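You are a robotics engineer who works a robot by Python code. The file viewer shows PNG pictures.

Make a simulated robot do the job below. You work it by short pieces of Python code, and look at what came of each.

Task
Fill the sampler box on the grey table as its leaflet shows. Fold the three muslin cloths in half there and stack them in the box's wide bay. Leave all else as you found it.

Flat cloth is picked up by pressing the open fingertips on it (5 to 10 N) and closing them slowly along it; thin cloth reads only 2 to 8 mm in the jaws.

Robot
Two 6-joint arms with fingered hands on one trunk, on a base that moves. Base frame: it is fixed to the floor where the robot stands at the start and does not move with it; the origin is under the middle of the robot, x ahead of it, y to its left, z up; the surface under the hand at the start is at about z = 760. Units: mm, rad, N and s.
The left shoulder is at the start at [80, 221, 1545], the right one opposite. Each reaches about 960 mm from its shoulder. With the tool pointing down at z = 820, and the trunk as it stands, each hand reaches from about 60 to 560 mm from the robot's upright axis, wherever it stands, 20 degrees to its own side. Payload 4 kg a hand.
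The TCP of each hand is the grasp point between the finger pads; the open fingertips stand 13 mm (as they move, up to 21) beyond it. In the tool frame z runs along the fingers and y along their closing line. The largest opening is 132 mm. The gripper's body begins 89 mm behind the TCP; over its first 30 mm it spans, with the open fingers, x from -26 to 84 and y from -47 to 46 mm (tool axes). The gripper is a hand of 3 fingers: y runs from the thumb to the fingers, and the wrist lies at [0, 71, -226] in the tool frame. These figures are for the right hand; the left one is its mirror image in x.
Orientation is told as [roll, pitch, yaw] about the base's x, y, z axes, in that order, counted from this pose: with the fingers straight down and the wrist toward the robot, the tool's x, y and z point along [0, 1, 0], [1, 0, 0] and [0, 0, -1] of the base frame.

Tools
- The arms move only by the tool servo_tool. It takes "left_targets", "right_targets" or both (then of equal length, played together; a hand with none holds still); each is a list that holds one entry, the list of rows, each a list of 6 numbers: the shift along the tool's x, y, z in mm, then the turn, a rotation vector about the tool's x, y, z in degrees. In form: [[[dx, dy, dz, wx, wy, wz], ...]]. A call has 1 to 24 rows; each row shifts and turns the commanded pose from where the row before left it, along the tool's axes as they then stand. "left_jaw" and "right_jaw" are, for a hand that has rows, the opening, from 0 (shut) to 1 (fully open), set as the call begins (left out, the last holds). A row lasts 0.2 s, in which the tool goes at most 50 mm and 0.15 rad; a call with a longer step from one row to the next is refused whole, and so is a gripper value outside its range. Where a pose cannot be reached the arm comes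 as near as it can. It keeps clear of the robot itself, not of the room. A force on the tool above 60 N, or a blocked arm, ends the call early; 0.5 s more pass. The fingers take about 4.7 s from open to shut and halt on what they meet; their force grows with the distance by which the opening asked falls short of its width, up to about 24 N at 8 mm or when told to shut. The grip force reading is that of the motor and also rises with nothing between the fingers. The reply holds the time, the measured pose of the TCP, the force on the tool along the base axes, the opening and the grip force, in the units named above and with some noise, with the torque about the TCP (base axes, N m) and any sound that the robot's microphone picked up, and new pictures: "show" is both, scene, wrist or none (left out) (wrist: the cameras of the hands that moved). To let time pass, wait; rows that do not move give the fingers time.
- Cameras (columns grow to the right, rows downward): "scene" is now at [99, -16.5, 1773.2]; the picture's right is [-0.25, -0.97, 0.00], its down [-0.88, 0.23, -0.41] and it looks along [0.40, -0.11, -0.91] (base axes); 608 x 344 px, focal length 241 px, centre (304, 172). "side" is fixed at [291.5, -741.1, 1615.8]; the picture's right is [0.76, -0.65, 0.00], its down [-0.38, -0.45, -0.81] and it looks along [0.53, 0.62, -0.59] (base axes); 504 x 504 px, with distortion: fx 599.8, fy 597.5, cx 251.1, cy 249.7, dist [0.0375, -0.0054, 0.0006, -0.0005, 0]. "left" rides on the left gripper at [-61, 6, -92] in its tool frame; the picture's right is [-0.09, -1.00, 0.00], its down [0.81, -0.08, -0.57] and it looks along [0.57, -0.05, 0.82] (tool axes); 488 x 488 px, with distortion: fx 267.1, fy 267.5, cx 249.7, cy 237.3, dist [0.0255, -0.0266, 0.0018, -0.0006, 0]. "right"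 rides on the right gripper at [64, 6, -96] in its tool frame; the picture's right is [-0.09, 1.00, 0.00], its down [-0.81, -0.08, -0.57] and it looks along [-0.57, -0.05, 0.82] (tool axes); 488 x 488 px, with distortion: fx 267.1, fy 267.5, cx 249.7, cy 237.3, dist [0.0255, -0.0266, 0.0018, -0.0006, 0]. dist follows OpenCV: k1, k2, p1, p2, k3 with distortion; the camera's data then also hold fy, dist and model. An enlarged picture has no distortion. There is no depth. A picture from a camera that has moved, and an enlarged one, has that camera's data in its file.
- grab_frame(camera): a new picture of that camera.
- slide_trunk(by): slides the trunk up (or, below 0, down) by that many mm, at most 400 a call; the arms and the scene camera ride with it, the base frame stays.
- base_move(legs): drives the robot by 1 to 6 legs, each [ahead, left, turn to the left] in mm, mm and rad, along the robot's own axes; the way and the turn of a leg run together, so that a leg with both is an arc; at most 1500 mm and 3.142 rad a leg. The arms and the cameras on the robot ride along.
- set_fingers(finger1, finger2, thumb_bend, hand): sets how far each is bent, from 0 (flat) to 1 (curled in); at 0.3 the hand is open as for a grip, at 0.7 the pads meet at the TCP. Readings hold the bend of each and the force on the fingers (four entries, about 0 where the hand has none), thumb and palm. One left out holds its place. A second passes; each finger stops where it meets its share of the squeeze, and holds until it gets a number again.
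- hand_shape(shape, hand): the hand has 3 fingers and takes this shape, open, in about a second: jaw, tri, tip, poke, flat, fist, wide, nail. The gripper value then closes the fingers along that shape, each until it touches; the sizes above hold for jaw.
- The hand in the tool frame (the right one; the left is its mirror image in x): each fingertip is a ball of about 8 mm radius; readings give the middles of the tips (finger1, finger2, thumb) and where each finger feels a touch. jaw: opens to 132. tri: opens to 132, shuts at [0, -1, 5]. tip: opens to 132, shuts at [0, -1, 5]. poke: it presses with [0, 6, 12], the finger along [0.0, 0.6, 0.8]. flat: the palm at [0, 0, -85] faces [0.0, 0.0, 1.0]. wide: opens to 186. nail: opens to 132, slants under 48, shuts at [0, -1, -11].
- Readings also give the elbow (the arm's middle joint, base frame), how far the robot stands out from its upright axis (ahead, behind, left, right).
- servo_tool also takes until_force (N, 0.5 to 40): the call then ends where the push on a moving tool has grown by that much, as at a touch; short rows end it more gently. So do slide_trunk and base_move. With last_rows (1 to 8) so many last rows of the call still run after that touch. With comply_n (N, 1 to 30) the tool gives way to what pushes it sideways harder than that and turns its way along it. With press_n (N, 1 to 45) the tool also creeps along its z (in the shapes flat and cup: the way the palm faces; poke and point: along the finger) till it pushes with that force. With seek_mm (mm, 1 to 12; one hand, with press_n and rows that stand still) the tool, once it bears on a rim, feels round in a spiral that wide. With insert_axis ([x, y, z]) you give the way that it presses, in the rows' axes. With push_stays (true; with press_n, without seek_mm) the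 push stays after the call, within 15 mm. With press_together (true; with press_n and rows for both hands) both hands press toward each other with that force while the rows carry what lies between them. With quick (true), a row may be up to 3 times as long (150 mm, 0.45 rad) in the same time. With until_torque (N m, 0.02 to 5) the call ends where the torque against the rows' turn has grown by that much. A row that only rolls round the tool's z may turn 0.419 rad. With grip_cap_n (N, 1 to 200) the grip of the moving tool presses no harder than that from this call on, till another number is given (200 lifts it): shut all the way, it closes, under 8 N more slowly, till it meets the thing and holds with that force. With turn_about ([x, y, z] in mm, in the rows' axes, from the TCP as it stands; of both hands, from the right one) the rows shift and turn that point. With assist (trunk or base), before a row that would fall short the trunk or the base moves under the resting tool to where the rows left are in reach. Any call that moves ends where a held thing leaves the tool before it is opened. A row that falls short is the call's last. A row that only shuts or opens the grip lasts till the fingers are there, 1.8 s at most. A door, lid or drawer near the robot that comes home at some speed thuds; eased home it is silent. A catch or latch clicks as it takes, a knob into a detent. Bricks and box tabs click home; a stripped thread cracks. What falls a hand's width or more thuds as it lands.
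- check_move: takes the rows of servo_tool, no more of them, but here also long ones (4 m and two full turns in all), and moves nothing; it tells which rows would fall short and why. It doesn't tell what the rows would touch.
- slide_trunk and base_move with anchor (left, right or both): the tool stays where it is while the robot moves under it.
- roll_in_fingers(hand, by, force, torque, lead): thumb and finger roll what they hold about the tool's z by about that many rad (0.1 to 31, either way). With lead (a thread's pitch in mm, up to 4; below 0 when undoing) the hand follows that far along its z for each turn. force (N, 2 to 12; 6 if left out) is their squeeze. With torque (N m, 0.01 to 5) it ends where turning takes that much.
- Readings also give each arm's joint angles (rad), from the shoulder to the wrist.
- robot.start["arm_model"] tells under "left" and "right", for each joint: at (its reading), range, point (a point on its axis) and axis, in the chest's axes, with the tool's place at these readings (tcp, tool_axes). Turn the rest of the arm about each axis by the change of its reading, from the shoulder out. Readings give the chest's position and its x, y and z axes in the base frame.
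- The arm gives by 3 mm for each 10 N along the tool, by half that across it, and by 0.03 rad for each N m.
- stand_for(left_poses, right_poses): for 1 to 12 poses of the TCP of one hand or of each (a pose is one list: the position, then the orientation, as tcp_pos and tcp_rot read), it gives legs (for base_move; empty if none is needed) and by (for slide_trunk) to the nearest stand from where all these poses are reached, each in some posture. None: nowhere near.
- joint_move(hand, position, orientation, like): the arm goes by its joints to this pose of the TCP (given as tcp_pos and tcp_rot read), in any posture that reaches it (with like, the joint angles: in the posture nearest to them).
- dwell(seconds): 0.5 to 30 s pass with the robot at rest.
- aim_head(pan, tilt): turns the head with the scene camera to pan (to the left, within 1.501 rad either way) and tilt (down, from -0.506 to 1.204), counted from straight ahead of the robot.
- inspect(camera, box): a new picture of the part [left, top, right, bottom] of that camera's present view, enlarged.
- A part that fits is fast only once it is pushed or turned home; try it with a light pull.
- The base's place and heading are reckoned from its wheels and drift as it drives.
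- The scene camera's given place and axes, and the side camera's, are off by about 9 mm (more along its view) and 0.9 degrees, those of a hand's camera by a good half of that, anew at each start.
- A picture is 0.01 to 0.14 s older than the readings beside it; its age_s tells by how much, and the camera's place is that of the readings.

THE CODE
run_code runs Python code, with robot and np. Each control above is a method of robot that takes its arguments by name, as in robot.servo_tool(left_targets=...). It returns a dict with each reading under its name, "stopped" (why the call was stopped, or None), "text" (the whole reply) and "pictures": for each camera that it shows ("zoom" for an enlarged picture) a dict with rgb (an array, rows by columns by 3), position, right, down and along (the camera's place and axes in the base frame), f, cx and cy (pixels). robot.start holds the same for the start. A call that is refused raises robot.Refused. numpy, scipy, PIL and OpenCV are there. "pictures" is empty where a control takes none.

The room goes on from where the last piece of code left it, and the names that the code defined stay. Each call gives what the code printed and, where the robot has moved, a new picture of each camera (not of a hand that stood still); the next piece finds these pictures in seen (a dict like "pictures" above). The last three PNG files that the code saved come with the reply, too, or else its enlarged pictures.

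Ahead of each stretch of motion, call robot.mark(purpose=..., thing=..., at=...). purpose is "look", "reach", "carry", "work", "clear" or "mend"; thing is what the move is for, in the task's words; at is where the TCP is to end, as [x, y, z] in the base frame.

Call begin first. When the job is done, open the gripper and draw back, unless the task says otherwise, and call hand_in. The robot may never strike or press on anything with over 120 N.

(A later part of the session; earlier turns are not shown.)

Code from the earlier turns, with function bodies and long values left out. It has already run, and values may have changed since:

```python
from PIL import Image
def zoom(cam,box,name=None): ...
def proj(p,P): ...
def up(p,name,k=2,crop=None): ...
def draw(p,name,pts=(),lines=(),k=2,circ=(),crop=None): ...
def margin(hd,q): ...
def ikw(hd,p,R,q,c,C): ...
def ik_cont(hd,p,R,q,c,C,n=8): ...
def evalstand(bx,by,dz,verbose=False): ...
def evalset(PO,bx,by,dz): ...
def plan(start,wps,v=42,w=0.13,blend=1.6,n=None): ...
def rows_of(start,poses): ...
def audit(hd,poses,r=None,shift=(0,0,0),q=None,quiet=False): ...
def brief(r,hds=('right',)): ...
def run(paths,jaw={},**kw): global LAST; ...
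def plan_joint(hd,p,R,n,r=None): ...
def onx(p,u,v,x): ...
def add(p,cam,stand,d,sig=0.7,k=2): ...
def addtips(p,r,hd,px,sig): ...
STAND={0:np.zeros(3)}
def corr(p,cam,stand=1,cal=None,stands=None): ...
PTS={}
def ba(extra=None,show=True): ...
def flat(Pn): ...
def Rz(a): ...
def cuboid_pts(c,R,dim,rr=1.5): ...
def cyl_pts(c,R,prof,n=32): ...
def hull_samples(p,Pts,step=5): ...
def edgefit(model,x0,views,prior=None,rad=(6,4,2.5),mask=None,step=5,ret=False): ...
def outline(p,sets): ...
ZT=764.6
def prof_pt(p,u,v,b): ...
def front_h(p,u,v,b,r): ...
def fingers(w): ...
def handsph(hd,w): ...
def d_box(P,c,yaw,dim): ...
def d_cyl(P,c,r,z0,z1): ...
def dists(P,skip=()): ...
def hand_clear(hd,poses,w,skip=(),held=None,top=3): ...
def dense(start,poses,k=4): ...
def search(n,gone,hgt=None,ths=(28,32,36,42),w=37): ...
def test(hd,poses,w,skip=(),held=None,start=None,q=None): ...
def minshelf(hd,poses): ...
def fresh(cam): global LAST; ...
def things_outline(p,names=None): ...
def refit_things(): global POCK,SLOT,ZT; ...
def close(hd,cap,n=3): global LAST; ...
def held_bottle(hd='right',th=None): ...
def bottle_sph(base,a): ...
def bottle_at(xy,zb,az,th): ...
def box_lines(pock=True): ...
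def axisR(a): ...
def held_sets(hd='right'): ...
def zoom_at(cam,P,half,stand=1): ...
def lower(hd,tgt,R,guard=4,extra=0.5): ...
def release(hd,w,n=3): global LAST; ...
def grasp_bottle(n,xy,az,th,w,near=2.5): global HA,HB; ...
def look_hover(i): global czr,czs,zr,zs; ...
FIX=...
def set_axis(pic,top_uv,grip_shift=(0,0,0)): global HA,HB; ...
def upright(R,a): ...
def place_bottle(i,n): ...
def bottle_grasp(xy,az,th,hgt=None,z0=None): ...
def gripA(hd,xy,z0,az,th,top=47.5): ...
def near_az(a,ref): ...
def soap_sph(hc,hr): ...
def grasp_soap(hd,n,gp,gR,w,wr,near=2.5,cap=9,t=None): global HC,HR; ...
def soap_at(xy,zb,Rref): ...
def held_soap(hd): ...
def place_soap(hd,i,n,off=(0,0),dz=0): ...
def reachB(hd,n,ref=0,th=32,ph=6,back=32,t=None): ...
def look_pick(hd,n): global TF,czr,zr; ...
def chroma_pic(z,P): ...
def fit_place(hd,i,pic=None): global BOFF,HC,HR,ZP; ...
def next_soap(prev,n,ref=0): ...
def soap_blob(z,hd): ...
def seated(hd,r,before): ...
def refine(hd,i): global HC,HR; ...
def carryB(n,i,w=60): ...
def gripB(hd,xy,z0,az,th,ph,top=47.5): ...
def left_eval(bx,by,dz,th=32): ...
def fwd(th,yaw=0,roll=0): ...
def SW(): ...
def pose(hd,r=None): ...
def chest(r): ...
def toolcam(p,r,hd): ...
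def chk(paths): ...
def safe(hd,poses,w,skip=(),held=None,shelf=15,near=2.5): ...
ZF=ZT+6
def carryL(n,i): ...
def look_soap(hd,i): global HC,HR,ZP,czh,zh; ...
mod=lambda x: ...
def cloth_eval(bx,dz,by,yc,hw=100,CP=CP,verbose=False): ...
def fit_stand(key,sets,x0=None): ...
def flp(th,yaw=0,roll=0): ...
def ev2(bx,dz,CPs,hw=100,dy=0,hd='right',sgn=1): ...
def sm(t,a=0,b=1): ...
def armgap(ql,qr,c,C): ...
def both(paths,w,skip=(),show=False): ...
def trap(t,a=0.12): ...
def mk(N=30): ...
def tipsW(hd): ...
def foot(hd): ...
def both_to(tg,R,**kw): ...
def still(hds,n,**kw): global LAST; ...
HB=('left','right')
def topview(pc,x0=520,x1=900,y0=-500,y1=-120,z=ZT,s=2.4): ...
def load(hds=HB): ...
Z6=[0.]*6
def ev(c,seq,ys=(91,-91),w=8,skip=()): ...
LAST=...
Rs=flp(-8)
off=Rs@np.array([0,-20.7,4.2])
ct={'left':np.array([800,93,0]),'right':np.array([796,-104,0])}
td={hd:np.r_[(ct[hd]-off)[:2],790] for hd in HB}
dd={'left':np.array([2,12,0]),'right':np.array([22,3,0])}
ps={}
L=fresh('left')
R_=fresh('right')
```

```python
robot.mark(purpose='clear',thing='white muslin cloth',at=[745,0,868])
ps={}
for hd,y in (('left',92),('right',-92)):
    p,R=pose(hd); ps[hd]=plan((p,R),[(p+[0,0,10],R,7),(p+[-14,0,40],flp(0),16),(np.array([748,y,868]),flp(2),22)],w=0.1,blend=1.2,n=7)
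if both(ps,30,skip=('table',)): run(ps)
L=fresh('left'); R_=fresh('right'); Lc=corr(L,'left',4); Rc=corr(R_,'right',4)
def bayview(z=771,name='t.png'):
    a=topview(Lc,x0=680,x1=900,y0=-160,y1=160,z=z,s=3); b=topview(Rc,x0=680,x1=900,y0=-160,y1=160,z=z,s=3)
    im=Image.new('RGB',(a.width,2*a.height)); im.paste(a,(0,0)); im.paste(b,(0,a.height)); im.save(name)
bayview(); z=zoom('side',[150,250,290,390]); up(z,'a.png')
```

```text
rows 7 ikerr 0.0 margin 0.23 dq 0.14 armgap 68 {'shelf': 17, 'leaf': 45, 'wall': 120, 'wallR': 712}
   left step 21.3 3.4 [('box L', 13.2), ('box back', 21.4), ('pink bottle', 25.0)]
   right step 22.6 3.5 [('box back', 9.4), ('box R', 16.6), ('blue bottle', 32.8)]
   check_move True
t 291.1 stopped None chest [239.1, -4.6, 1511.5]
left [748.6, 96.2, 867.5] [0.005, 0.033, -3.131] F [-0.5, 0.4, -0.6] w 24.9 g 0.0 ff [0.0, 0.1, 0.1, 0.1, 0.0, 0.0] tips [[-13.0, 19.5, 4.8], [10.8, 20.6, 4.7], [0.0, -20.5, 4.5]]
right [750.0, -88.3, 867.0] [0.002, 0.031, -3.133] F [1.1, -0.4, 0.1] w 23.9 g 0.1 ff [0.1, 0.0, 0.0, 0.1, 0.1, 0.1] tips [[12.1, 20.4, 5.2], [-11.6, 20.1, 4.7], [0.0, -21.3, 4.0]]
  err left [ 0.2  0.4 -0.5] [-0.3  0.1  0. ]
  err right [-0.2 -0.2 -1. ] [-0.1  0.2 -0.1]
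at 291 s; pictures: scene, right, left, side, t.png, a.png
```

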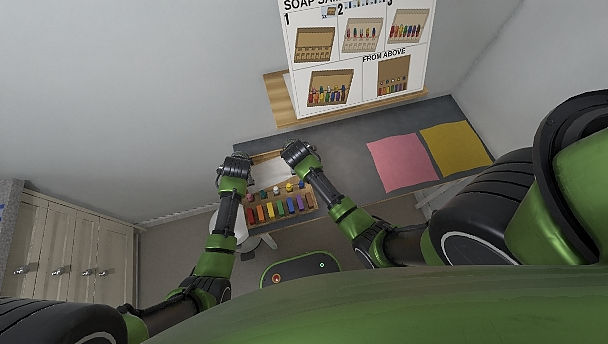

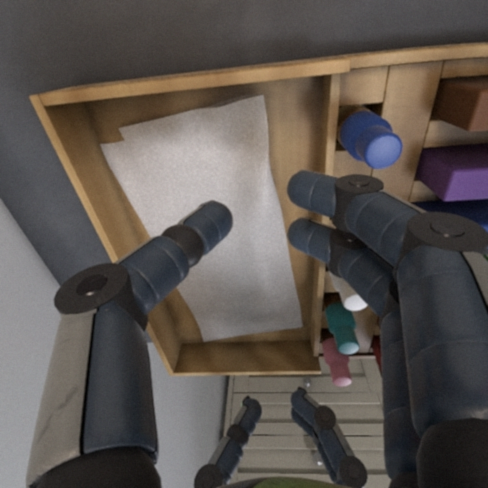

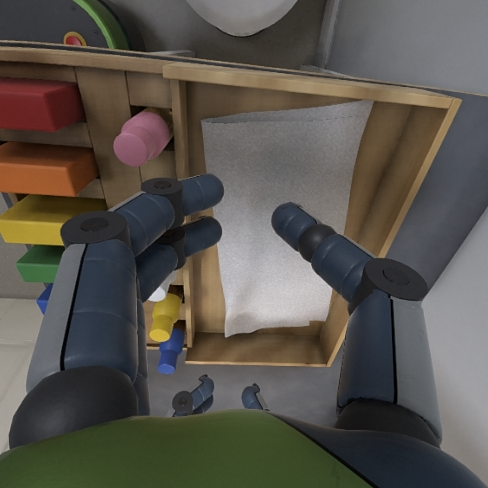

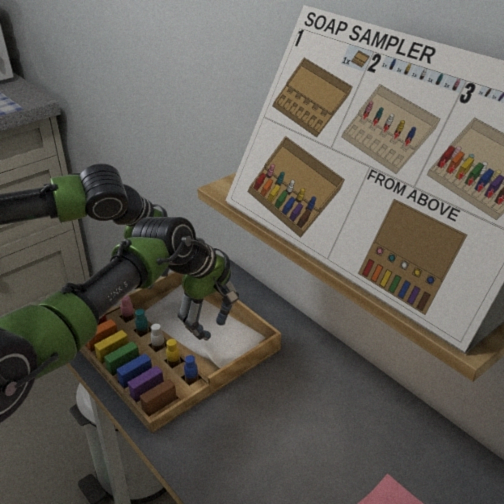

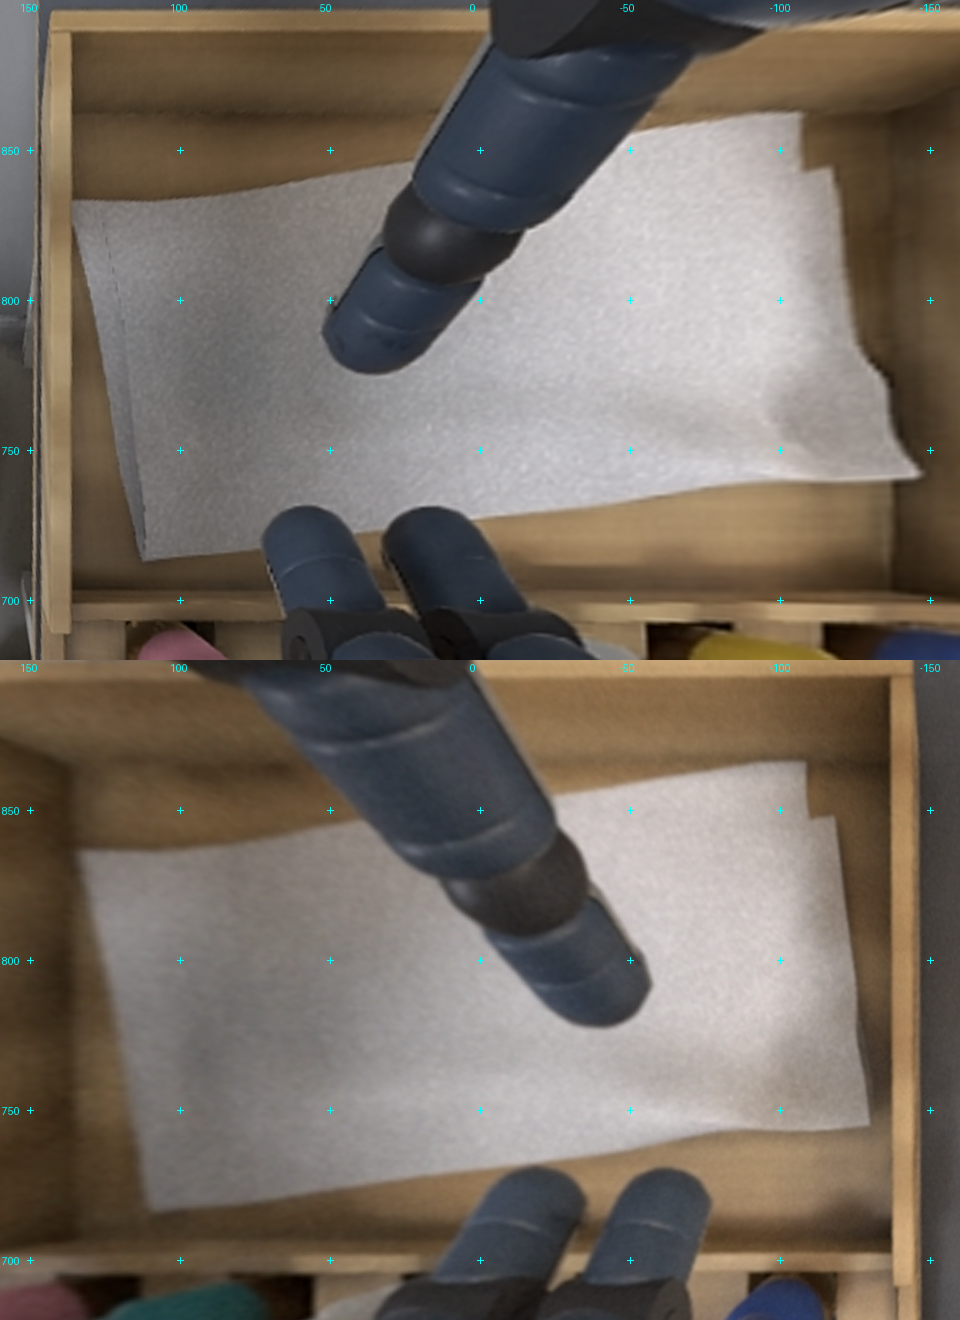

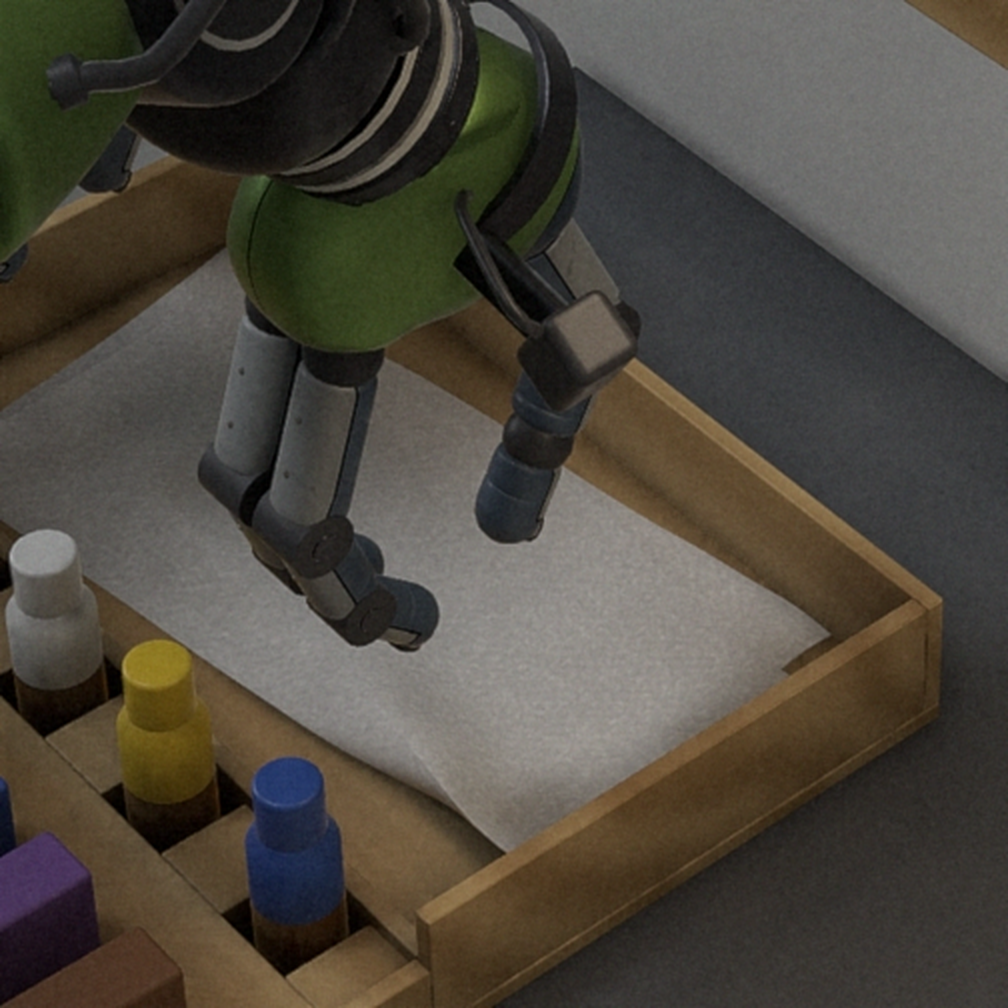

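```python
robot.mark(purpose='reach',thing='pink muslin cloth',at=[692,-579,775])
LAST=robot.base_move(legs=[[0,-578,0]]); brief(LAST,HB); print(LAST['robot x, y, heading'])
STAND[5]=STAND[4].copy(); STD=5
PTS['pFR']=np.array([813.5,-704.5,ZT]); 
L=fresh('left'); R_=fresh('right')
zz,zc=zoom_at('scene',[690,-600,ZT],55,5); BP=['pNL','pNR','pFL','pFR','yNL','NRt','FRt','shRb']
draw(zc,'s.png',pts=[PTS[n] for n in BP]); draw(corr(L,'left',5),'l.png',pts=[PTS[n] for n in BP]); draw(corr(R_,'right',5),'r.png',pts=[PTS[n] for n in BP])
for nm,pc in (('s',zc),('l',corr(L,'left',5)),('r',corr(R_,'right',5))): print(nm,{n:np.round((proj(pc,PTS[n])[0]+.5)*2-.5).tolist() for n in BP[:5]})
```

```text
t 294.7 stopped None chest [240.6, -579.3, 1511.5]
left [749.2, -475.4, 867.1] [0.007, 0.031, -3.122] F [-0.1, 0.6, -0.4] w 24.9 g 0.0 ff [0.0, 0.0, 0.0, 0.0, 0.1, 0.0] tips [[-13.0, 19.5, 4.8], [10.8, 20.6, 4.7], [0.0, -20.5, 4.5]]
right [752.1, -660.0, 867.2] [0.002, 0.03, -3.124] F [0.4, -0.7, 0.0] w 23.9 g 0.0 ff [0.1, 0.1, 0.0, 0.0, 0.0, 0.1] tips [[12.1, 20.4, 5.2], [-11.6, 20.1, 4.7], [0.0, -21.3, 4.0]]
[240.0, -581.1, 0.009]
s {'pNL': [427.0, 585.0], 'pNR': [802.0, 493.0], 'pFL': [374.0, 237.0], 'pFR': [714.0, 160.0], 'yNL': [834.0, 480.0]}
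l {'pNL': [-13.0, 162.0], 'pNR': [157.0, 630.0], 'pFL': [691.0, 254.0], 'pFR': [568.0, 653.0], 'yNL': [172.0, 654.0]}
r {'pNL': [857.0, 650.0], 'pNR': [1079.0, 161.0], 'pFL': [427.0, 650.0], 'pFR': [319.0, 195.0], 'yNL': [1092.0, 84.0]}
at 295 s; pictures: scene, right, left, side, s.png, l.png, r.png
```

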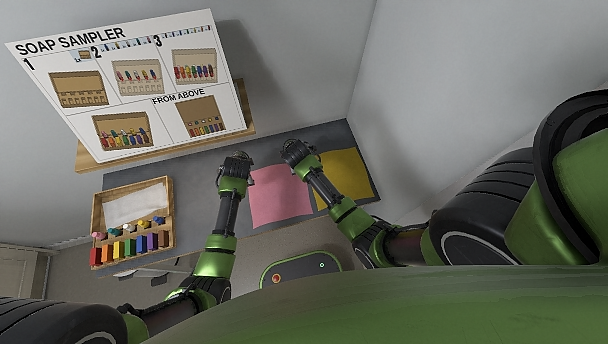

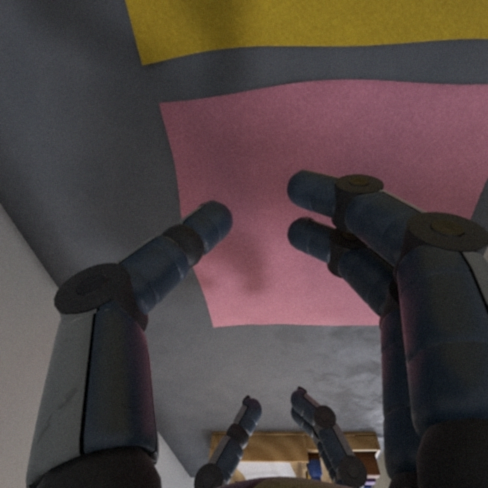

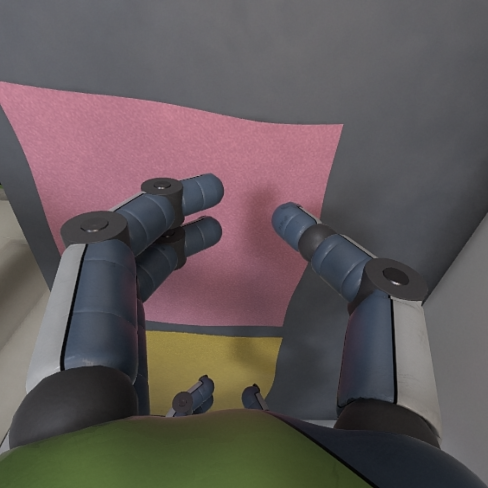

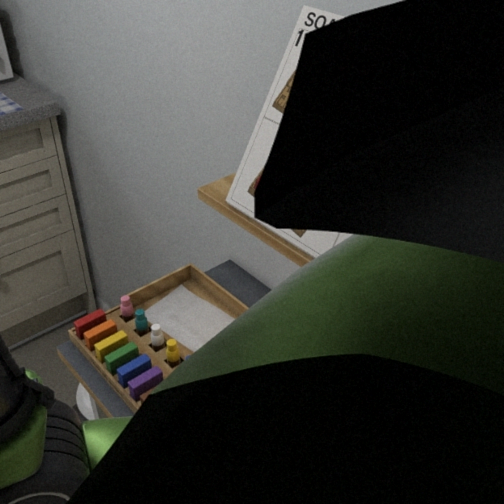

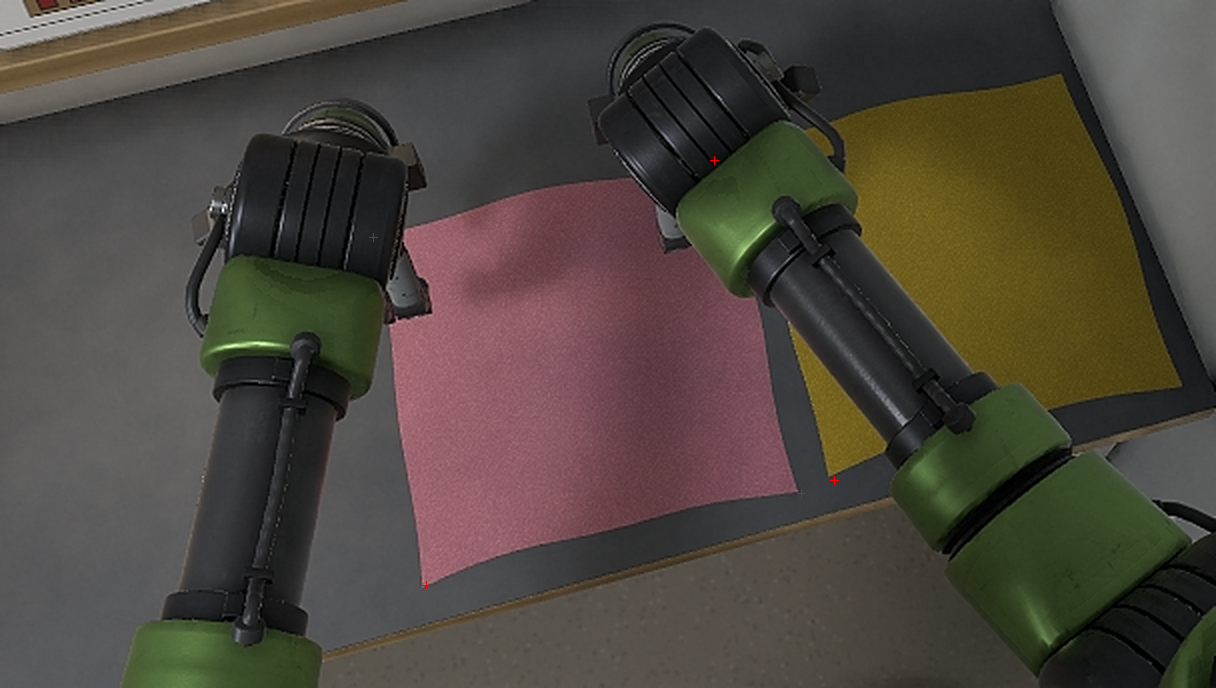

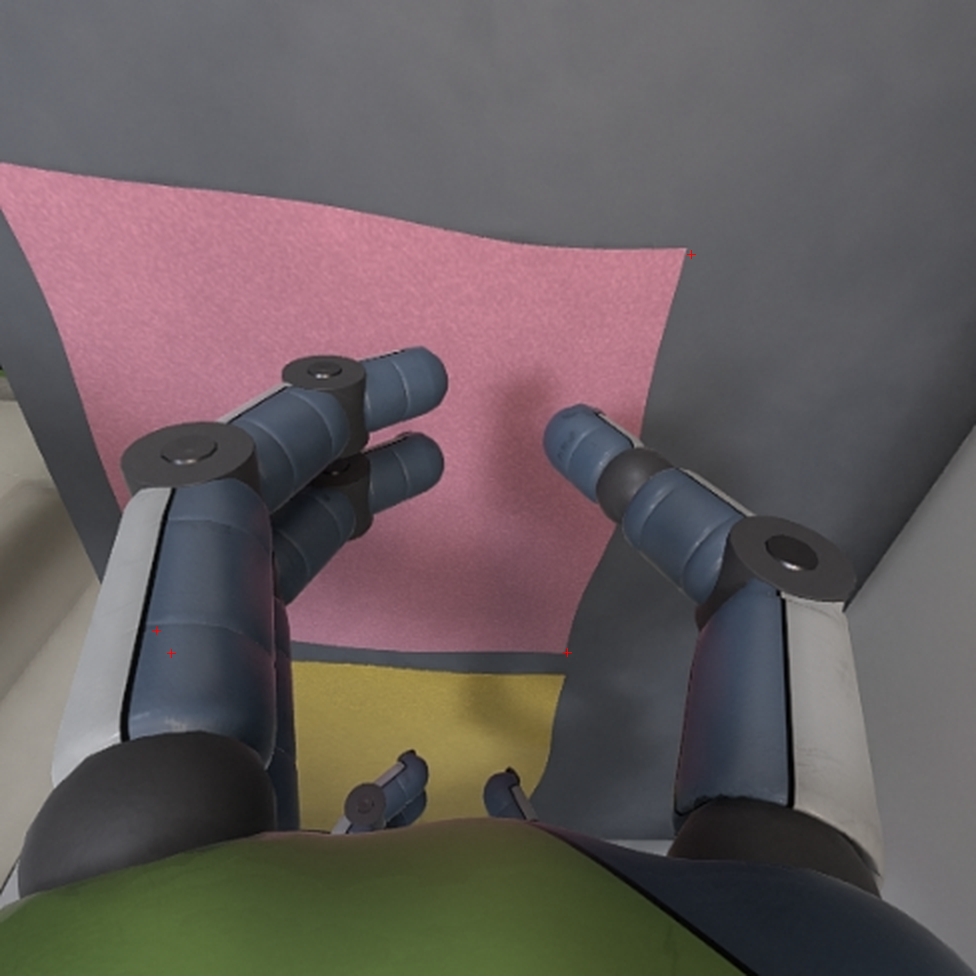

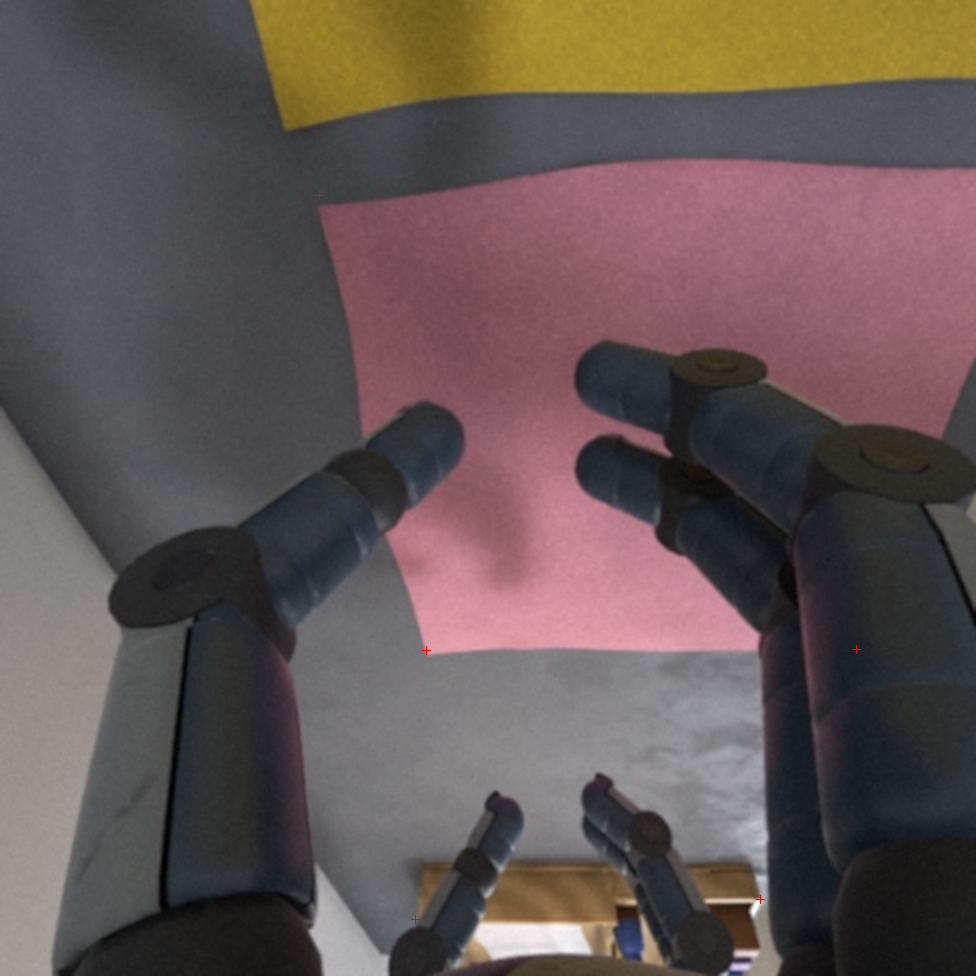

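```python
fit_stand(5,[(zz,'scene',{'pNL':(423,586),'pNR':(798,492),'yNL':(828,477)}),(L,'left',{'pFL':(686,247),'pFR':(567,652)}),(R_,'right',{'pFR':(318,205),'pFL':(427,654)})])
tgm={'left':np.array([693.5,-484,ZT+17.5]),'right':np.array([689,-676,ZT+17.5])}
Rp={'left':flp(-0.4,-1.4),'right':flp(-0.1,-1.4)}
ps={hd:plan(pose(hd),[(tgm[hd]+[3,0,22],Rp[hd]),(tgm[hd],Rp[hd],8)],v=22,blend=1.4,n=8) for hd in HB}
if both(ps,48,skip=('table',)):
    run(ps,jaw={'left':48/132,'right':48/132}); T0={hd:(np.array(LAST[hd+'_ft_force']),np.array(LAST[hd+'_wrist_torque'])) for hd in HB}
    r=still(HB,6,press_n=8); load()
L=fresh('left'); R_=fresh('right')
topview(corr(L,'left',5),x0=540,x1=840,y0=-730,y1=-430,s=3).save('a.png')
topview(corr(R_,'right',5),x0=540,x1=840,y0=-730,y1=-430,s=3).save('b.png'); print(pose('left')[0],pose('right')[0])
```

```text
5 [ -0.1   3.3 -13. ] [ 0.4 -0.1  0.1  0.4  1.3  1.2  4.  -0.3  1.5 -1.1  0.4 -0.2 -0.  -0.4]
rows 8 ikerr 0.0 margin 0.31 dq 0.04 armgap 70 {'shelf': 44, 'leaf': 59, 'wall': 197, 'wallR': 127}
   left step 21.6 0.8 [('wall', 172.9), ('box R', 261.9), ('box low', 266.0)]
   right step 22.1 0.6 [('wall', 172.5), ('box R', 490.8), ('box low', 492.4)]
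   check_move True
t 297.4 stopped None chest [240.3, -581.5, 1511.5]
left [699.8, -479.1, 779.1] [-0.005, -0.005, 3.131] F [-0.2, 0.1, 0.1] w 48.5 g 0.0 ff [0.0, 0.0, 0.0, 0.0, 0.0, 0.0] tips [[-11.6, 31.7, 5.1], [11.6, 32.7, 5.5], [0.0, -32.8, 3.9]]
right [697.9, -671.0, 778.4] [0.004, 0.0, 3.131] F [0.4, -0.3, 0.5] w 47.9 g 0.0 ff [0.0, 0.0, 0.1, 0.1, 0.0, 0.0] tips [[12.7, 32.1, 5.1], [-12.4, 32.2, 5.3], [-0.2, -33.1, 3.9]]
  err left [-0.1 -0.9  0.4] [ 0.3 -0.1  0. ]
  err right [ 0.  -0.8 -0.3] [-0.2 -0.1  0. ]
t 299.2 stopped None chest [238.5, -581.6, 1511.6]
left [700.3, -478.9, 774.8] [-0.004, -0.003, 3.131] F [-1.6, 1.0, 8.4] w 47.3 g 0.0 ff [0.0, 0.1, 0.1, 0.0, 3.3, 0.1] tips [[-11.6, 31.7, 5.1], [12.3, 32.8, 5.6], [0.0, -32.8, 3.9]]
right [697.7, -670.5, 774.6] [0.005, -0.002, 3.133] F [0.6, -1.7, 6.8] w 48.3 g 0.0 ff [0.0, 0.0, 0.1, 0.0, 0.1, 0.1] tips [[12.7, 32.1, 5.1], [-12.4, 32.2, 5.3], [-0.2, -33.1, 3.9]]
  > left_touch: [-, -, [2.2, -35.8, 14.7]]
  left F [-1.4  0.9  8.3] centre of push x,y [-0.2 -6.2] [None, None, [2.2, -35.8, 14.7]]
  right F [ 0.2 -1.4  6.3] centre of push x,y [-36.9 -16.2] None
[ 693.9 -484.7  774.8] [ 688.8 -676.3  774.6]
at 299 s; pictures: scene, right, left, side, a.png, b.png
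```

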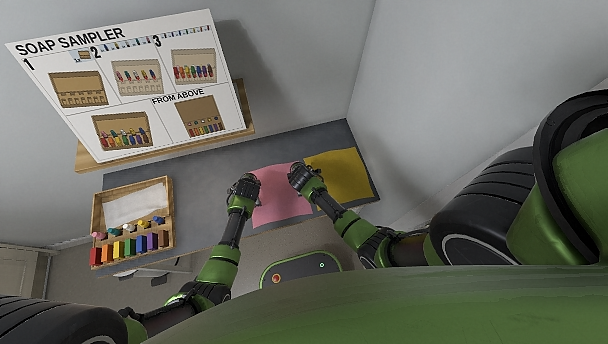

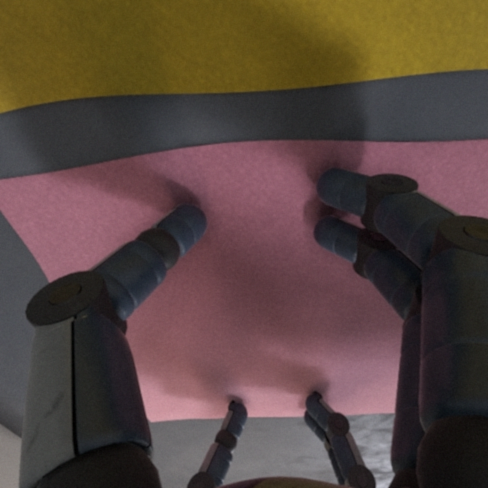

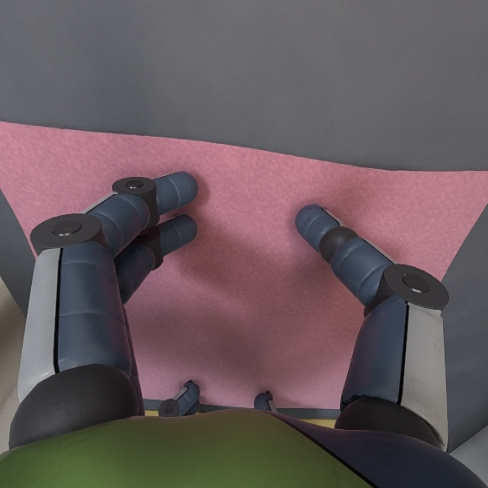

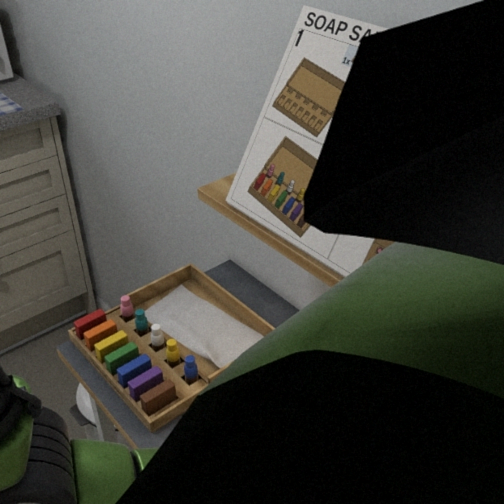

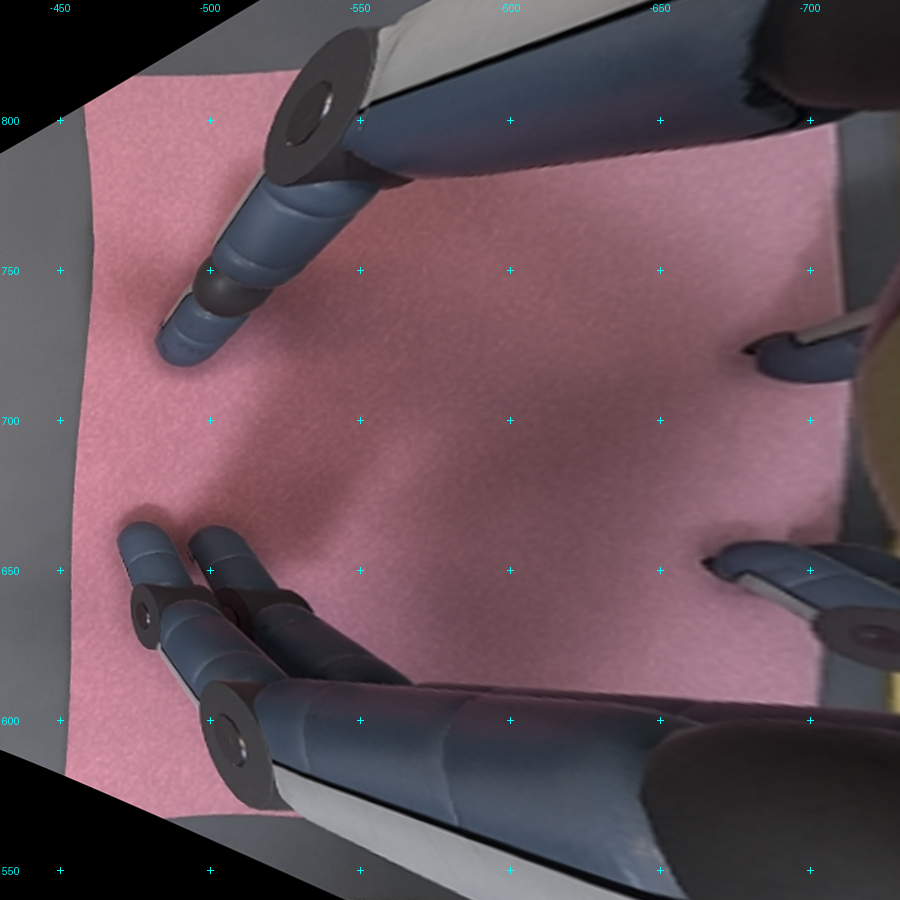

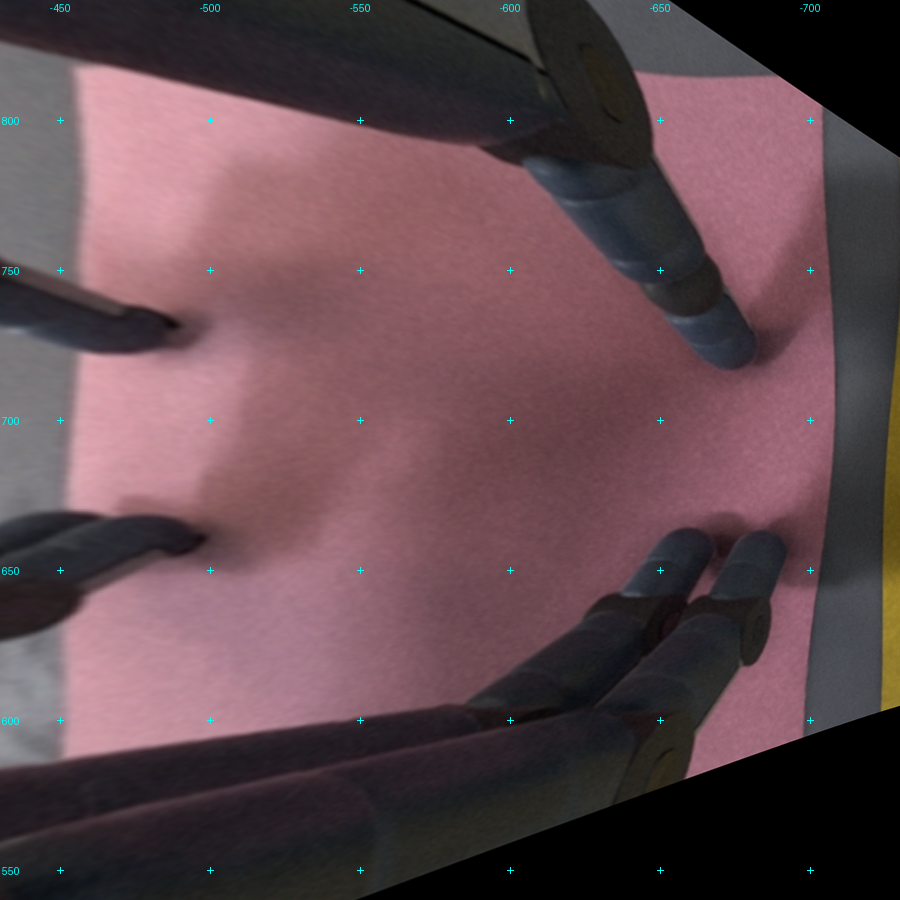

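```python
robot.mark(purpose='work',thing='pink muslin cloth',at=[691,-580,775])
LAST=robot.servo_tool(left_targets=[[Z6]*3],right_targets=[[[0,0,0,-0.75,0,0]]+[Z6]*2],press_n=8); brief(LAST,HB); load()
def cop(hd):
    F=np.array(LAST[hd+'_ft_force'])-T0[hd][0]; M=np.array(LAST[hd+'_wrist_torque'])-T0[hd][1]; return (-13*F[0]-1000*M[1])/max(F[2],.5)
if all(abs(cop(hd))<24 for hd in HB):
    r=still(HB,2,press_n=8,left_jaw=26/132,right_jaw=26/132,grip_cap_n=13); load()
L=fresh('left'); R_=fresh('right'); up(L,'l.png'); up(R_,'r.png')
```

```text
t 300.4 stopped None chest [238.4, -581.8, 1511.6]
left [699.8, -478.9, 774.6] [-0.004, -0.005, 3.131] F [-1.6, 0.7, 8.6] w 48.1 g 0.0 ff [0.0, 0.0, 0.1, 0.0, 1.5, 0.0] tips [[-11.6, 31.7, 5.1], [11.5, 32.3, 5.6], [0.0, -32.8, 3.9]]
right [698.3, -670.4, 774.7] [0.005, -0.01, 3.128] F [0.3, -2.2, 8.8] w 47.9 g 0.1 ff [0.0, 0.1, 0.0, 0.0, 0.0, 0.0] tips [[12.7, 32.1, 5.1], [-12.4, 32.2, 5.3], [-0.2, -33.1, 3.9]]
  > left_touch: [-, -, [3.5, -35.6, 13.2]]
  left F [-1.4  0.6  8.5] centre of push x,y [-16.7   1.4] [None, None, [3.5, -35.6, 13.2]]
  right F [-0.1 -1.9  8.3] centre of push x,y [17.  -7.9] None
t 301.8 stopped None chest [238.1, -581.5, 1511.7]
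left [699.1, -479.1, 772.8] [-0.005, -0.005, 3.133] F [-2.6, -0.2, 7.2] w 21.7 g 3.3 ff [0.0, 0.0, 0.0, 0.1, 0.0, 0.0] tips [[-12.3, 16.8, 4.4], [11.7, 13.0, 3.1], [-0.3, -14.0, 1.7]]
right [696.8, -670.4, 772.6] [0.003, -0.016, 3.124] F [-1.8, 0.0, 5.4] w 19.2 g 3.2 ff [0.1, 0.0, 0.1, 0.1, 0.1, 0.0] tips [[11.1, 15.0, 4.6], [-12.0, 13.6, 2.8], [-0.5, -12.0, 1.2]]
  left F [-2.4 -0.3  7.1] centre of push x,y [-16.7  10.4] None
  right F [-2.2  0.3  4.9] centre of push x,y [ -2.3 -21.2] None
at 302 s; pictures: scene, right, left, side, l.png, r.png
```

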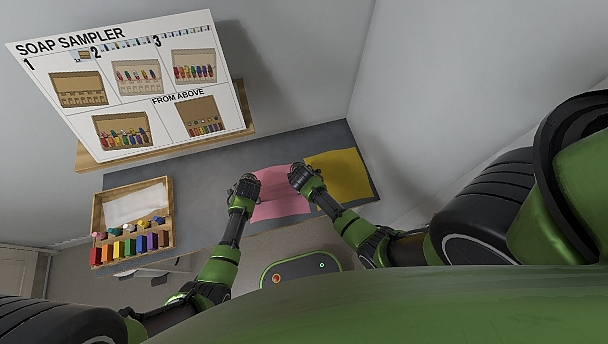

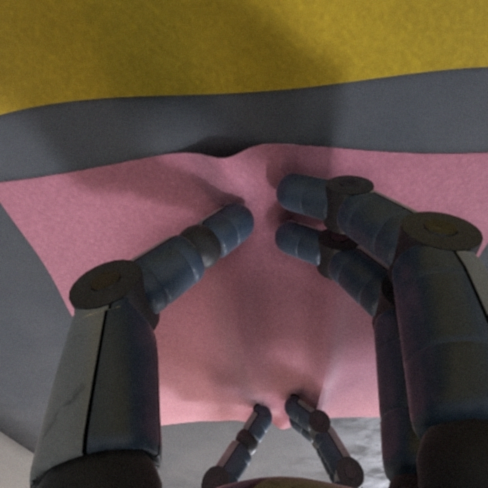

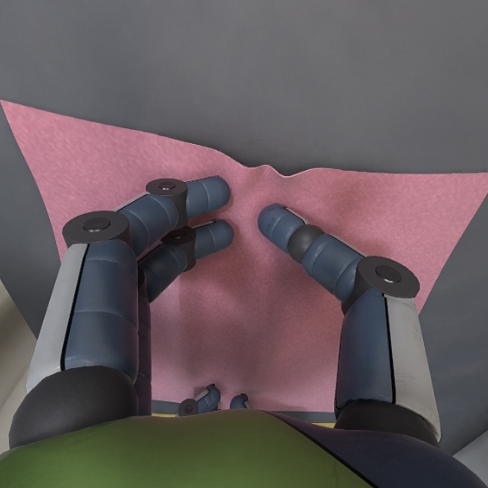

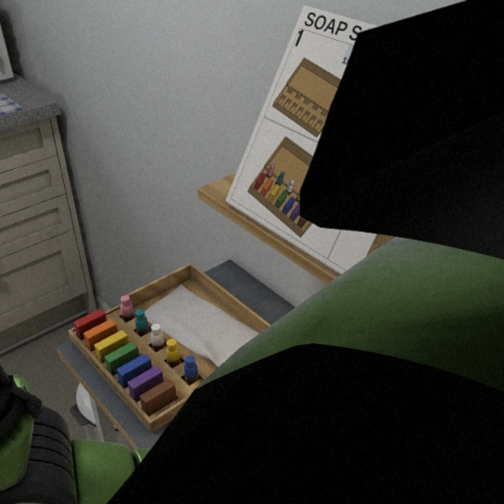

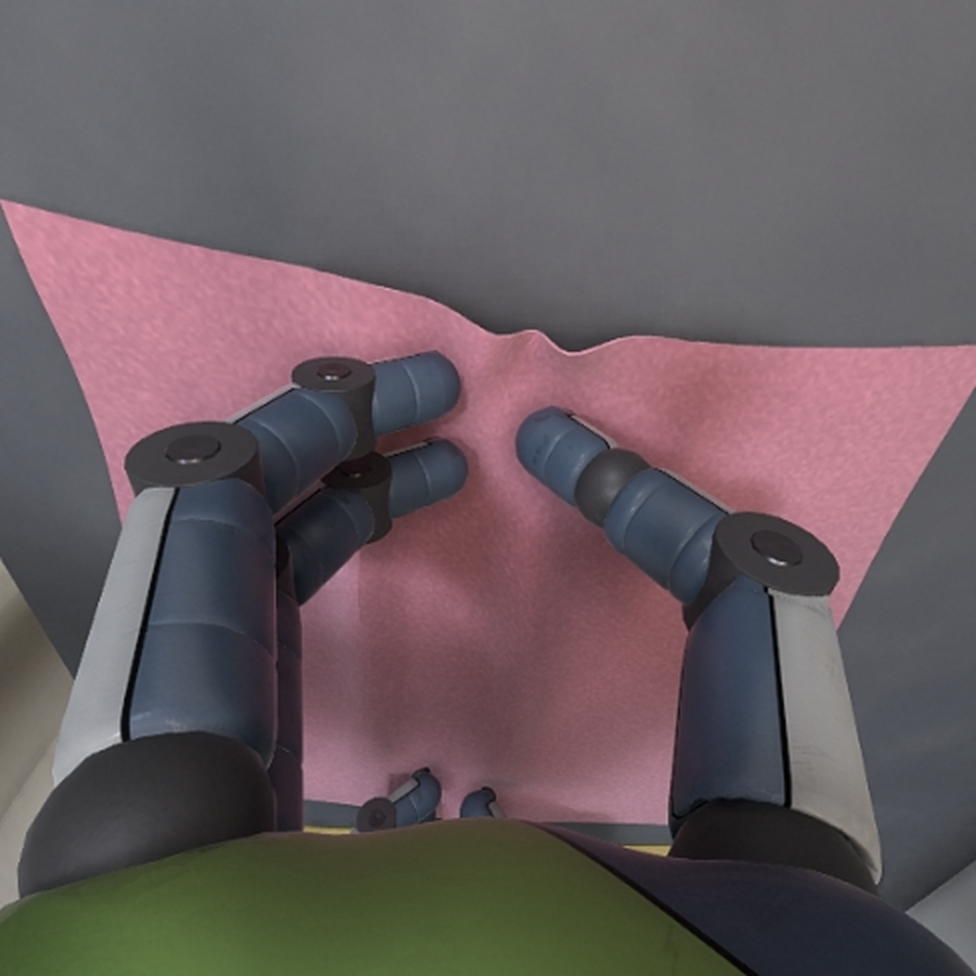

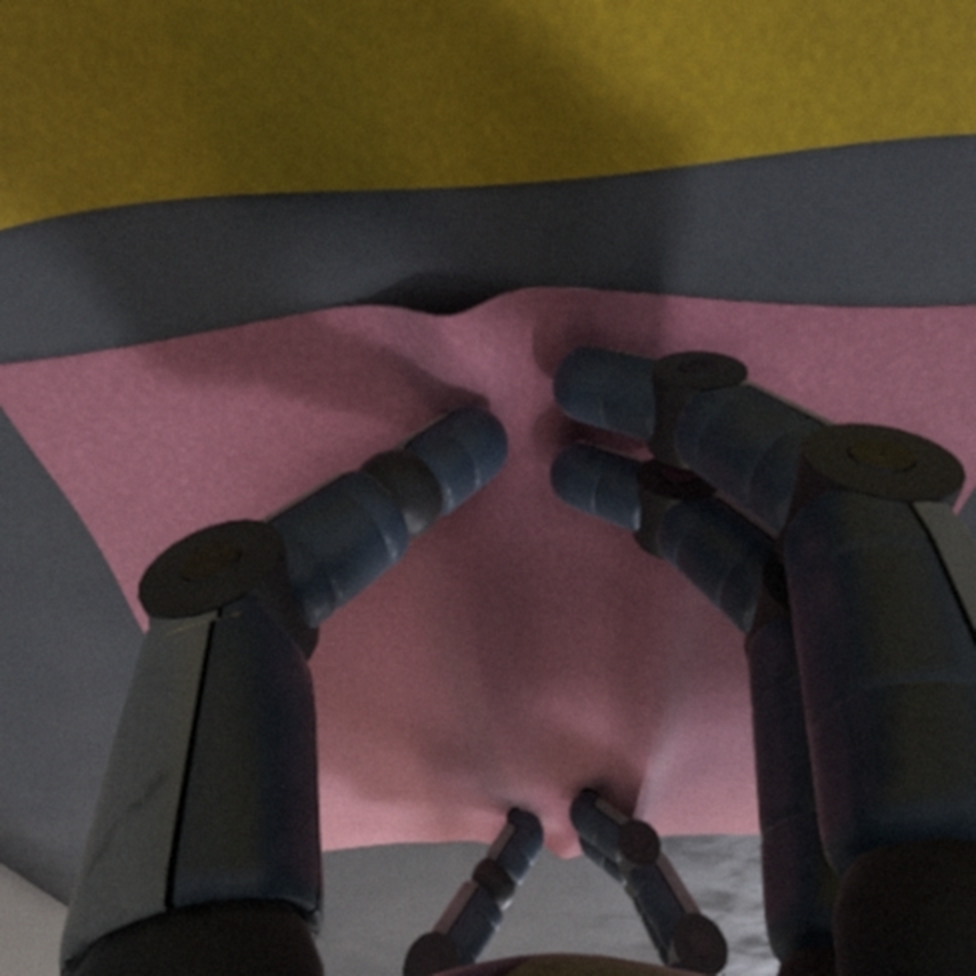

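```python
z=zoom('right',[220,360,340,480]); up(z,'a.png')
z=zoom('left',[170,330,290,450]); up(z,'b.png')
a=topview(corr(L,'left',5),x0=540,x1=840,y0=-600,y1=-430,s=3); b=topview(corr(R_,'right',5),x0=540,x1=840,y0=-730,y1=-560,s=3)
im=Image.new('RGB',(a.width+b.width,a.height)); im.paste(a,(0,0)); im.paste(b,(a.width,0)); im.save('t.png')
```

```text
at 302 s; pictures: a.png, b.png, t.png
```

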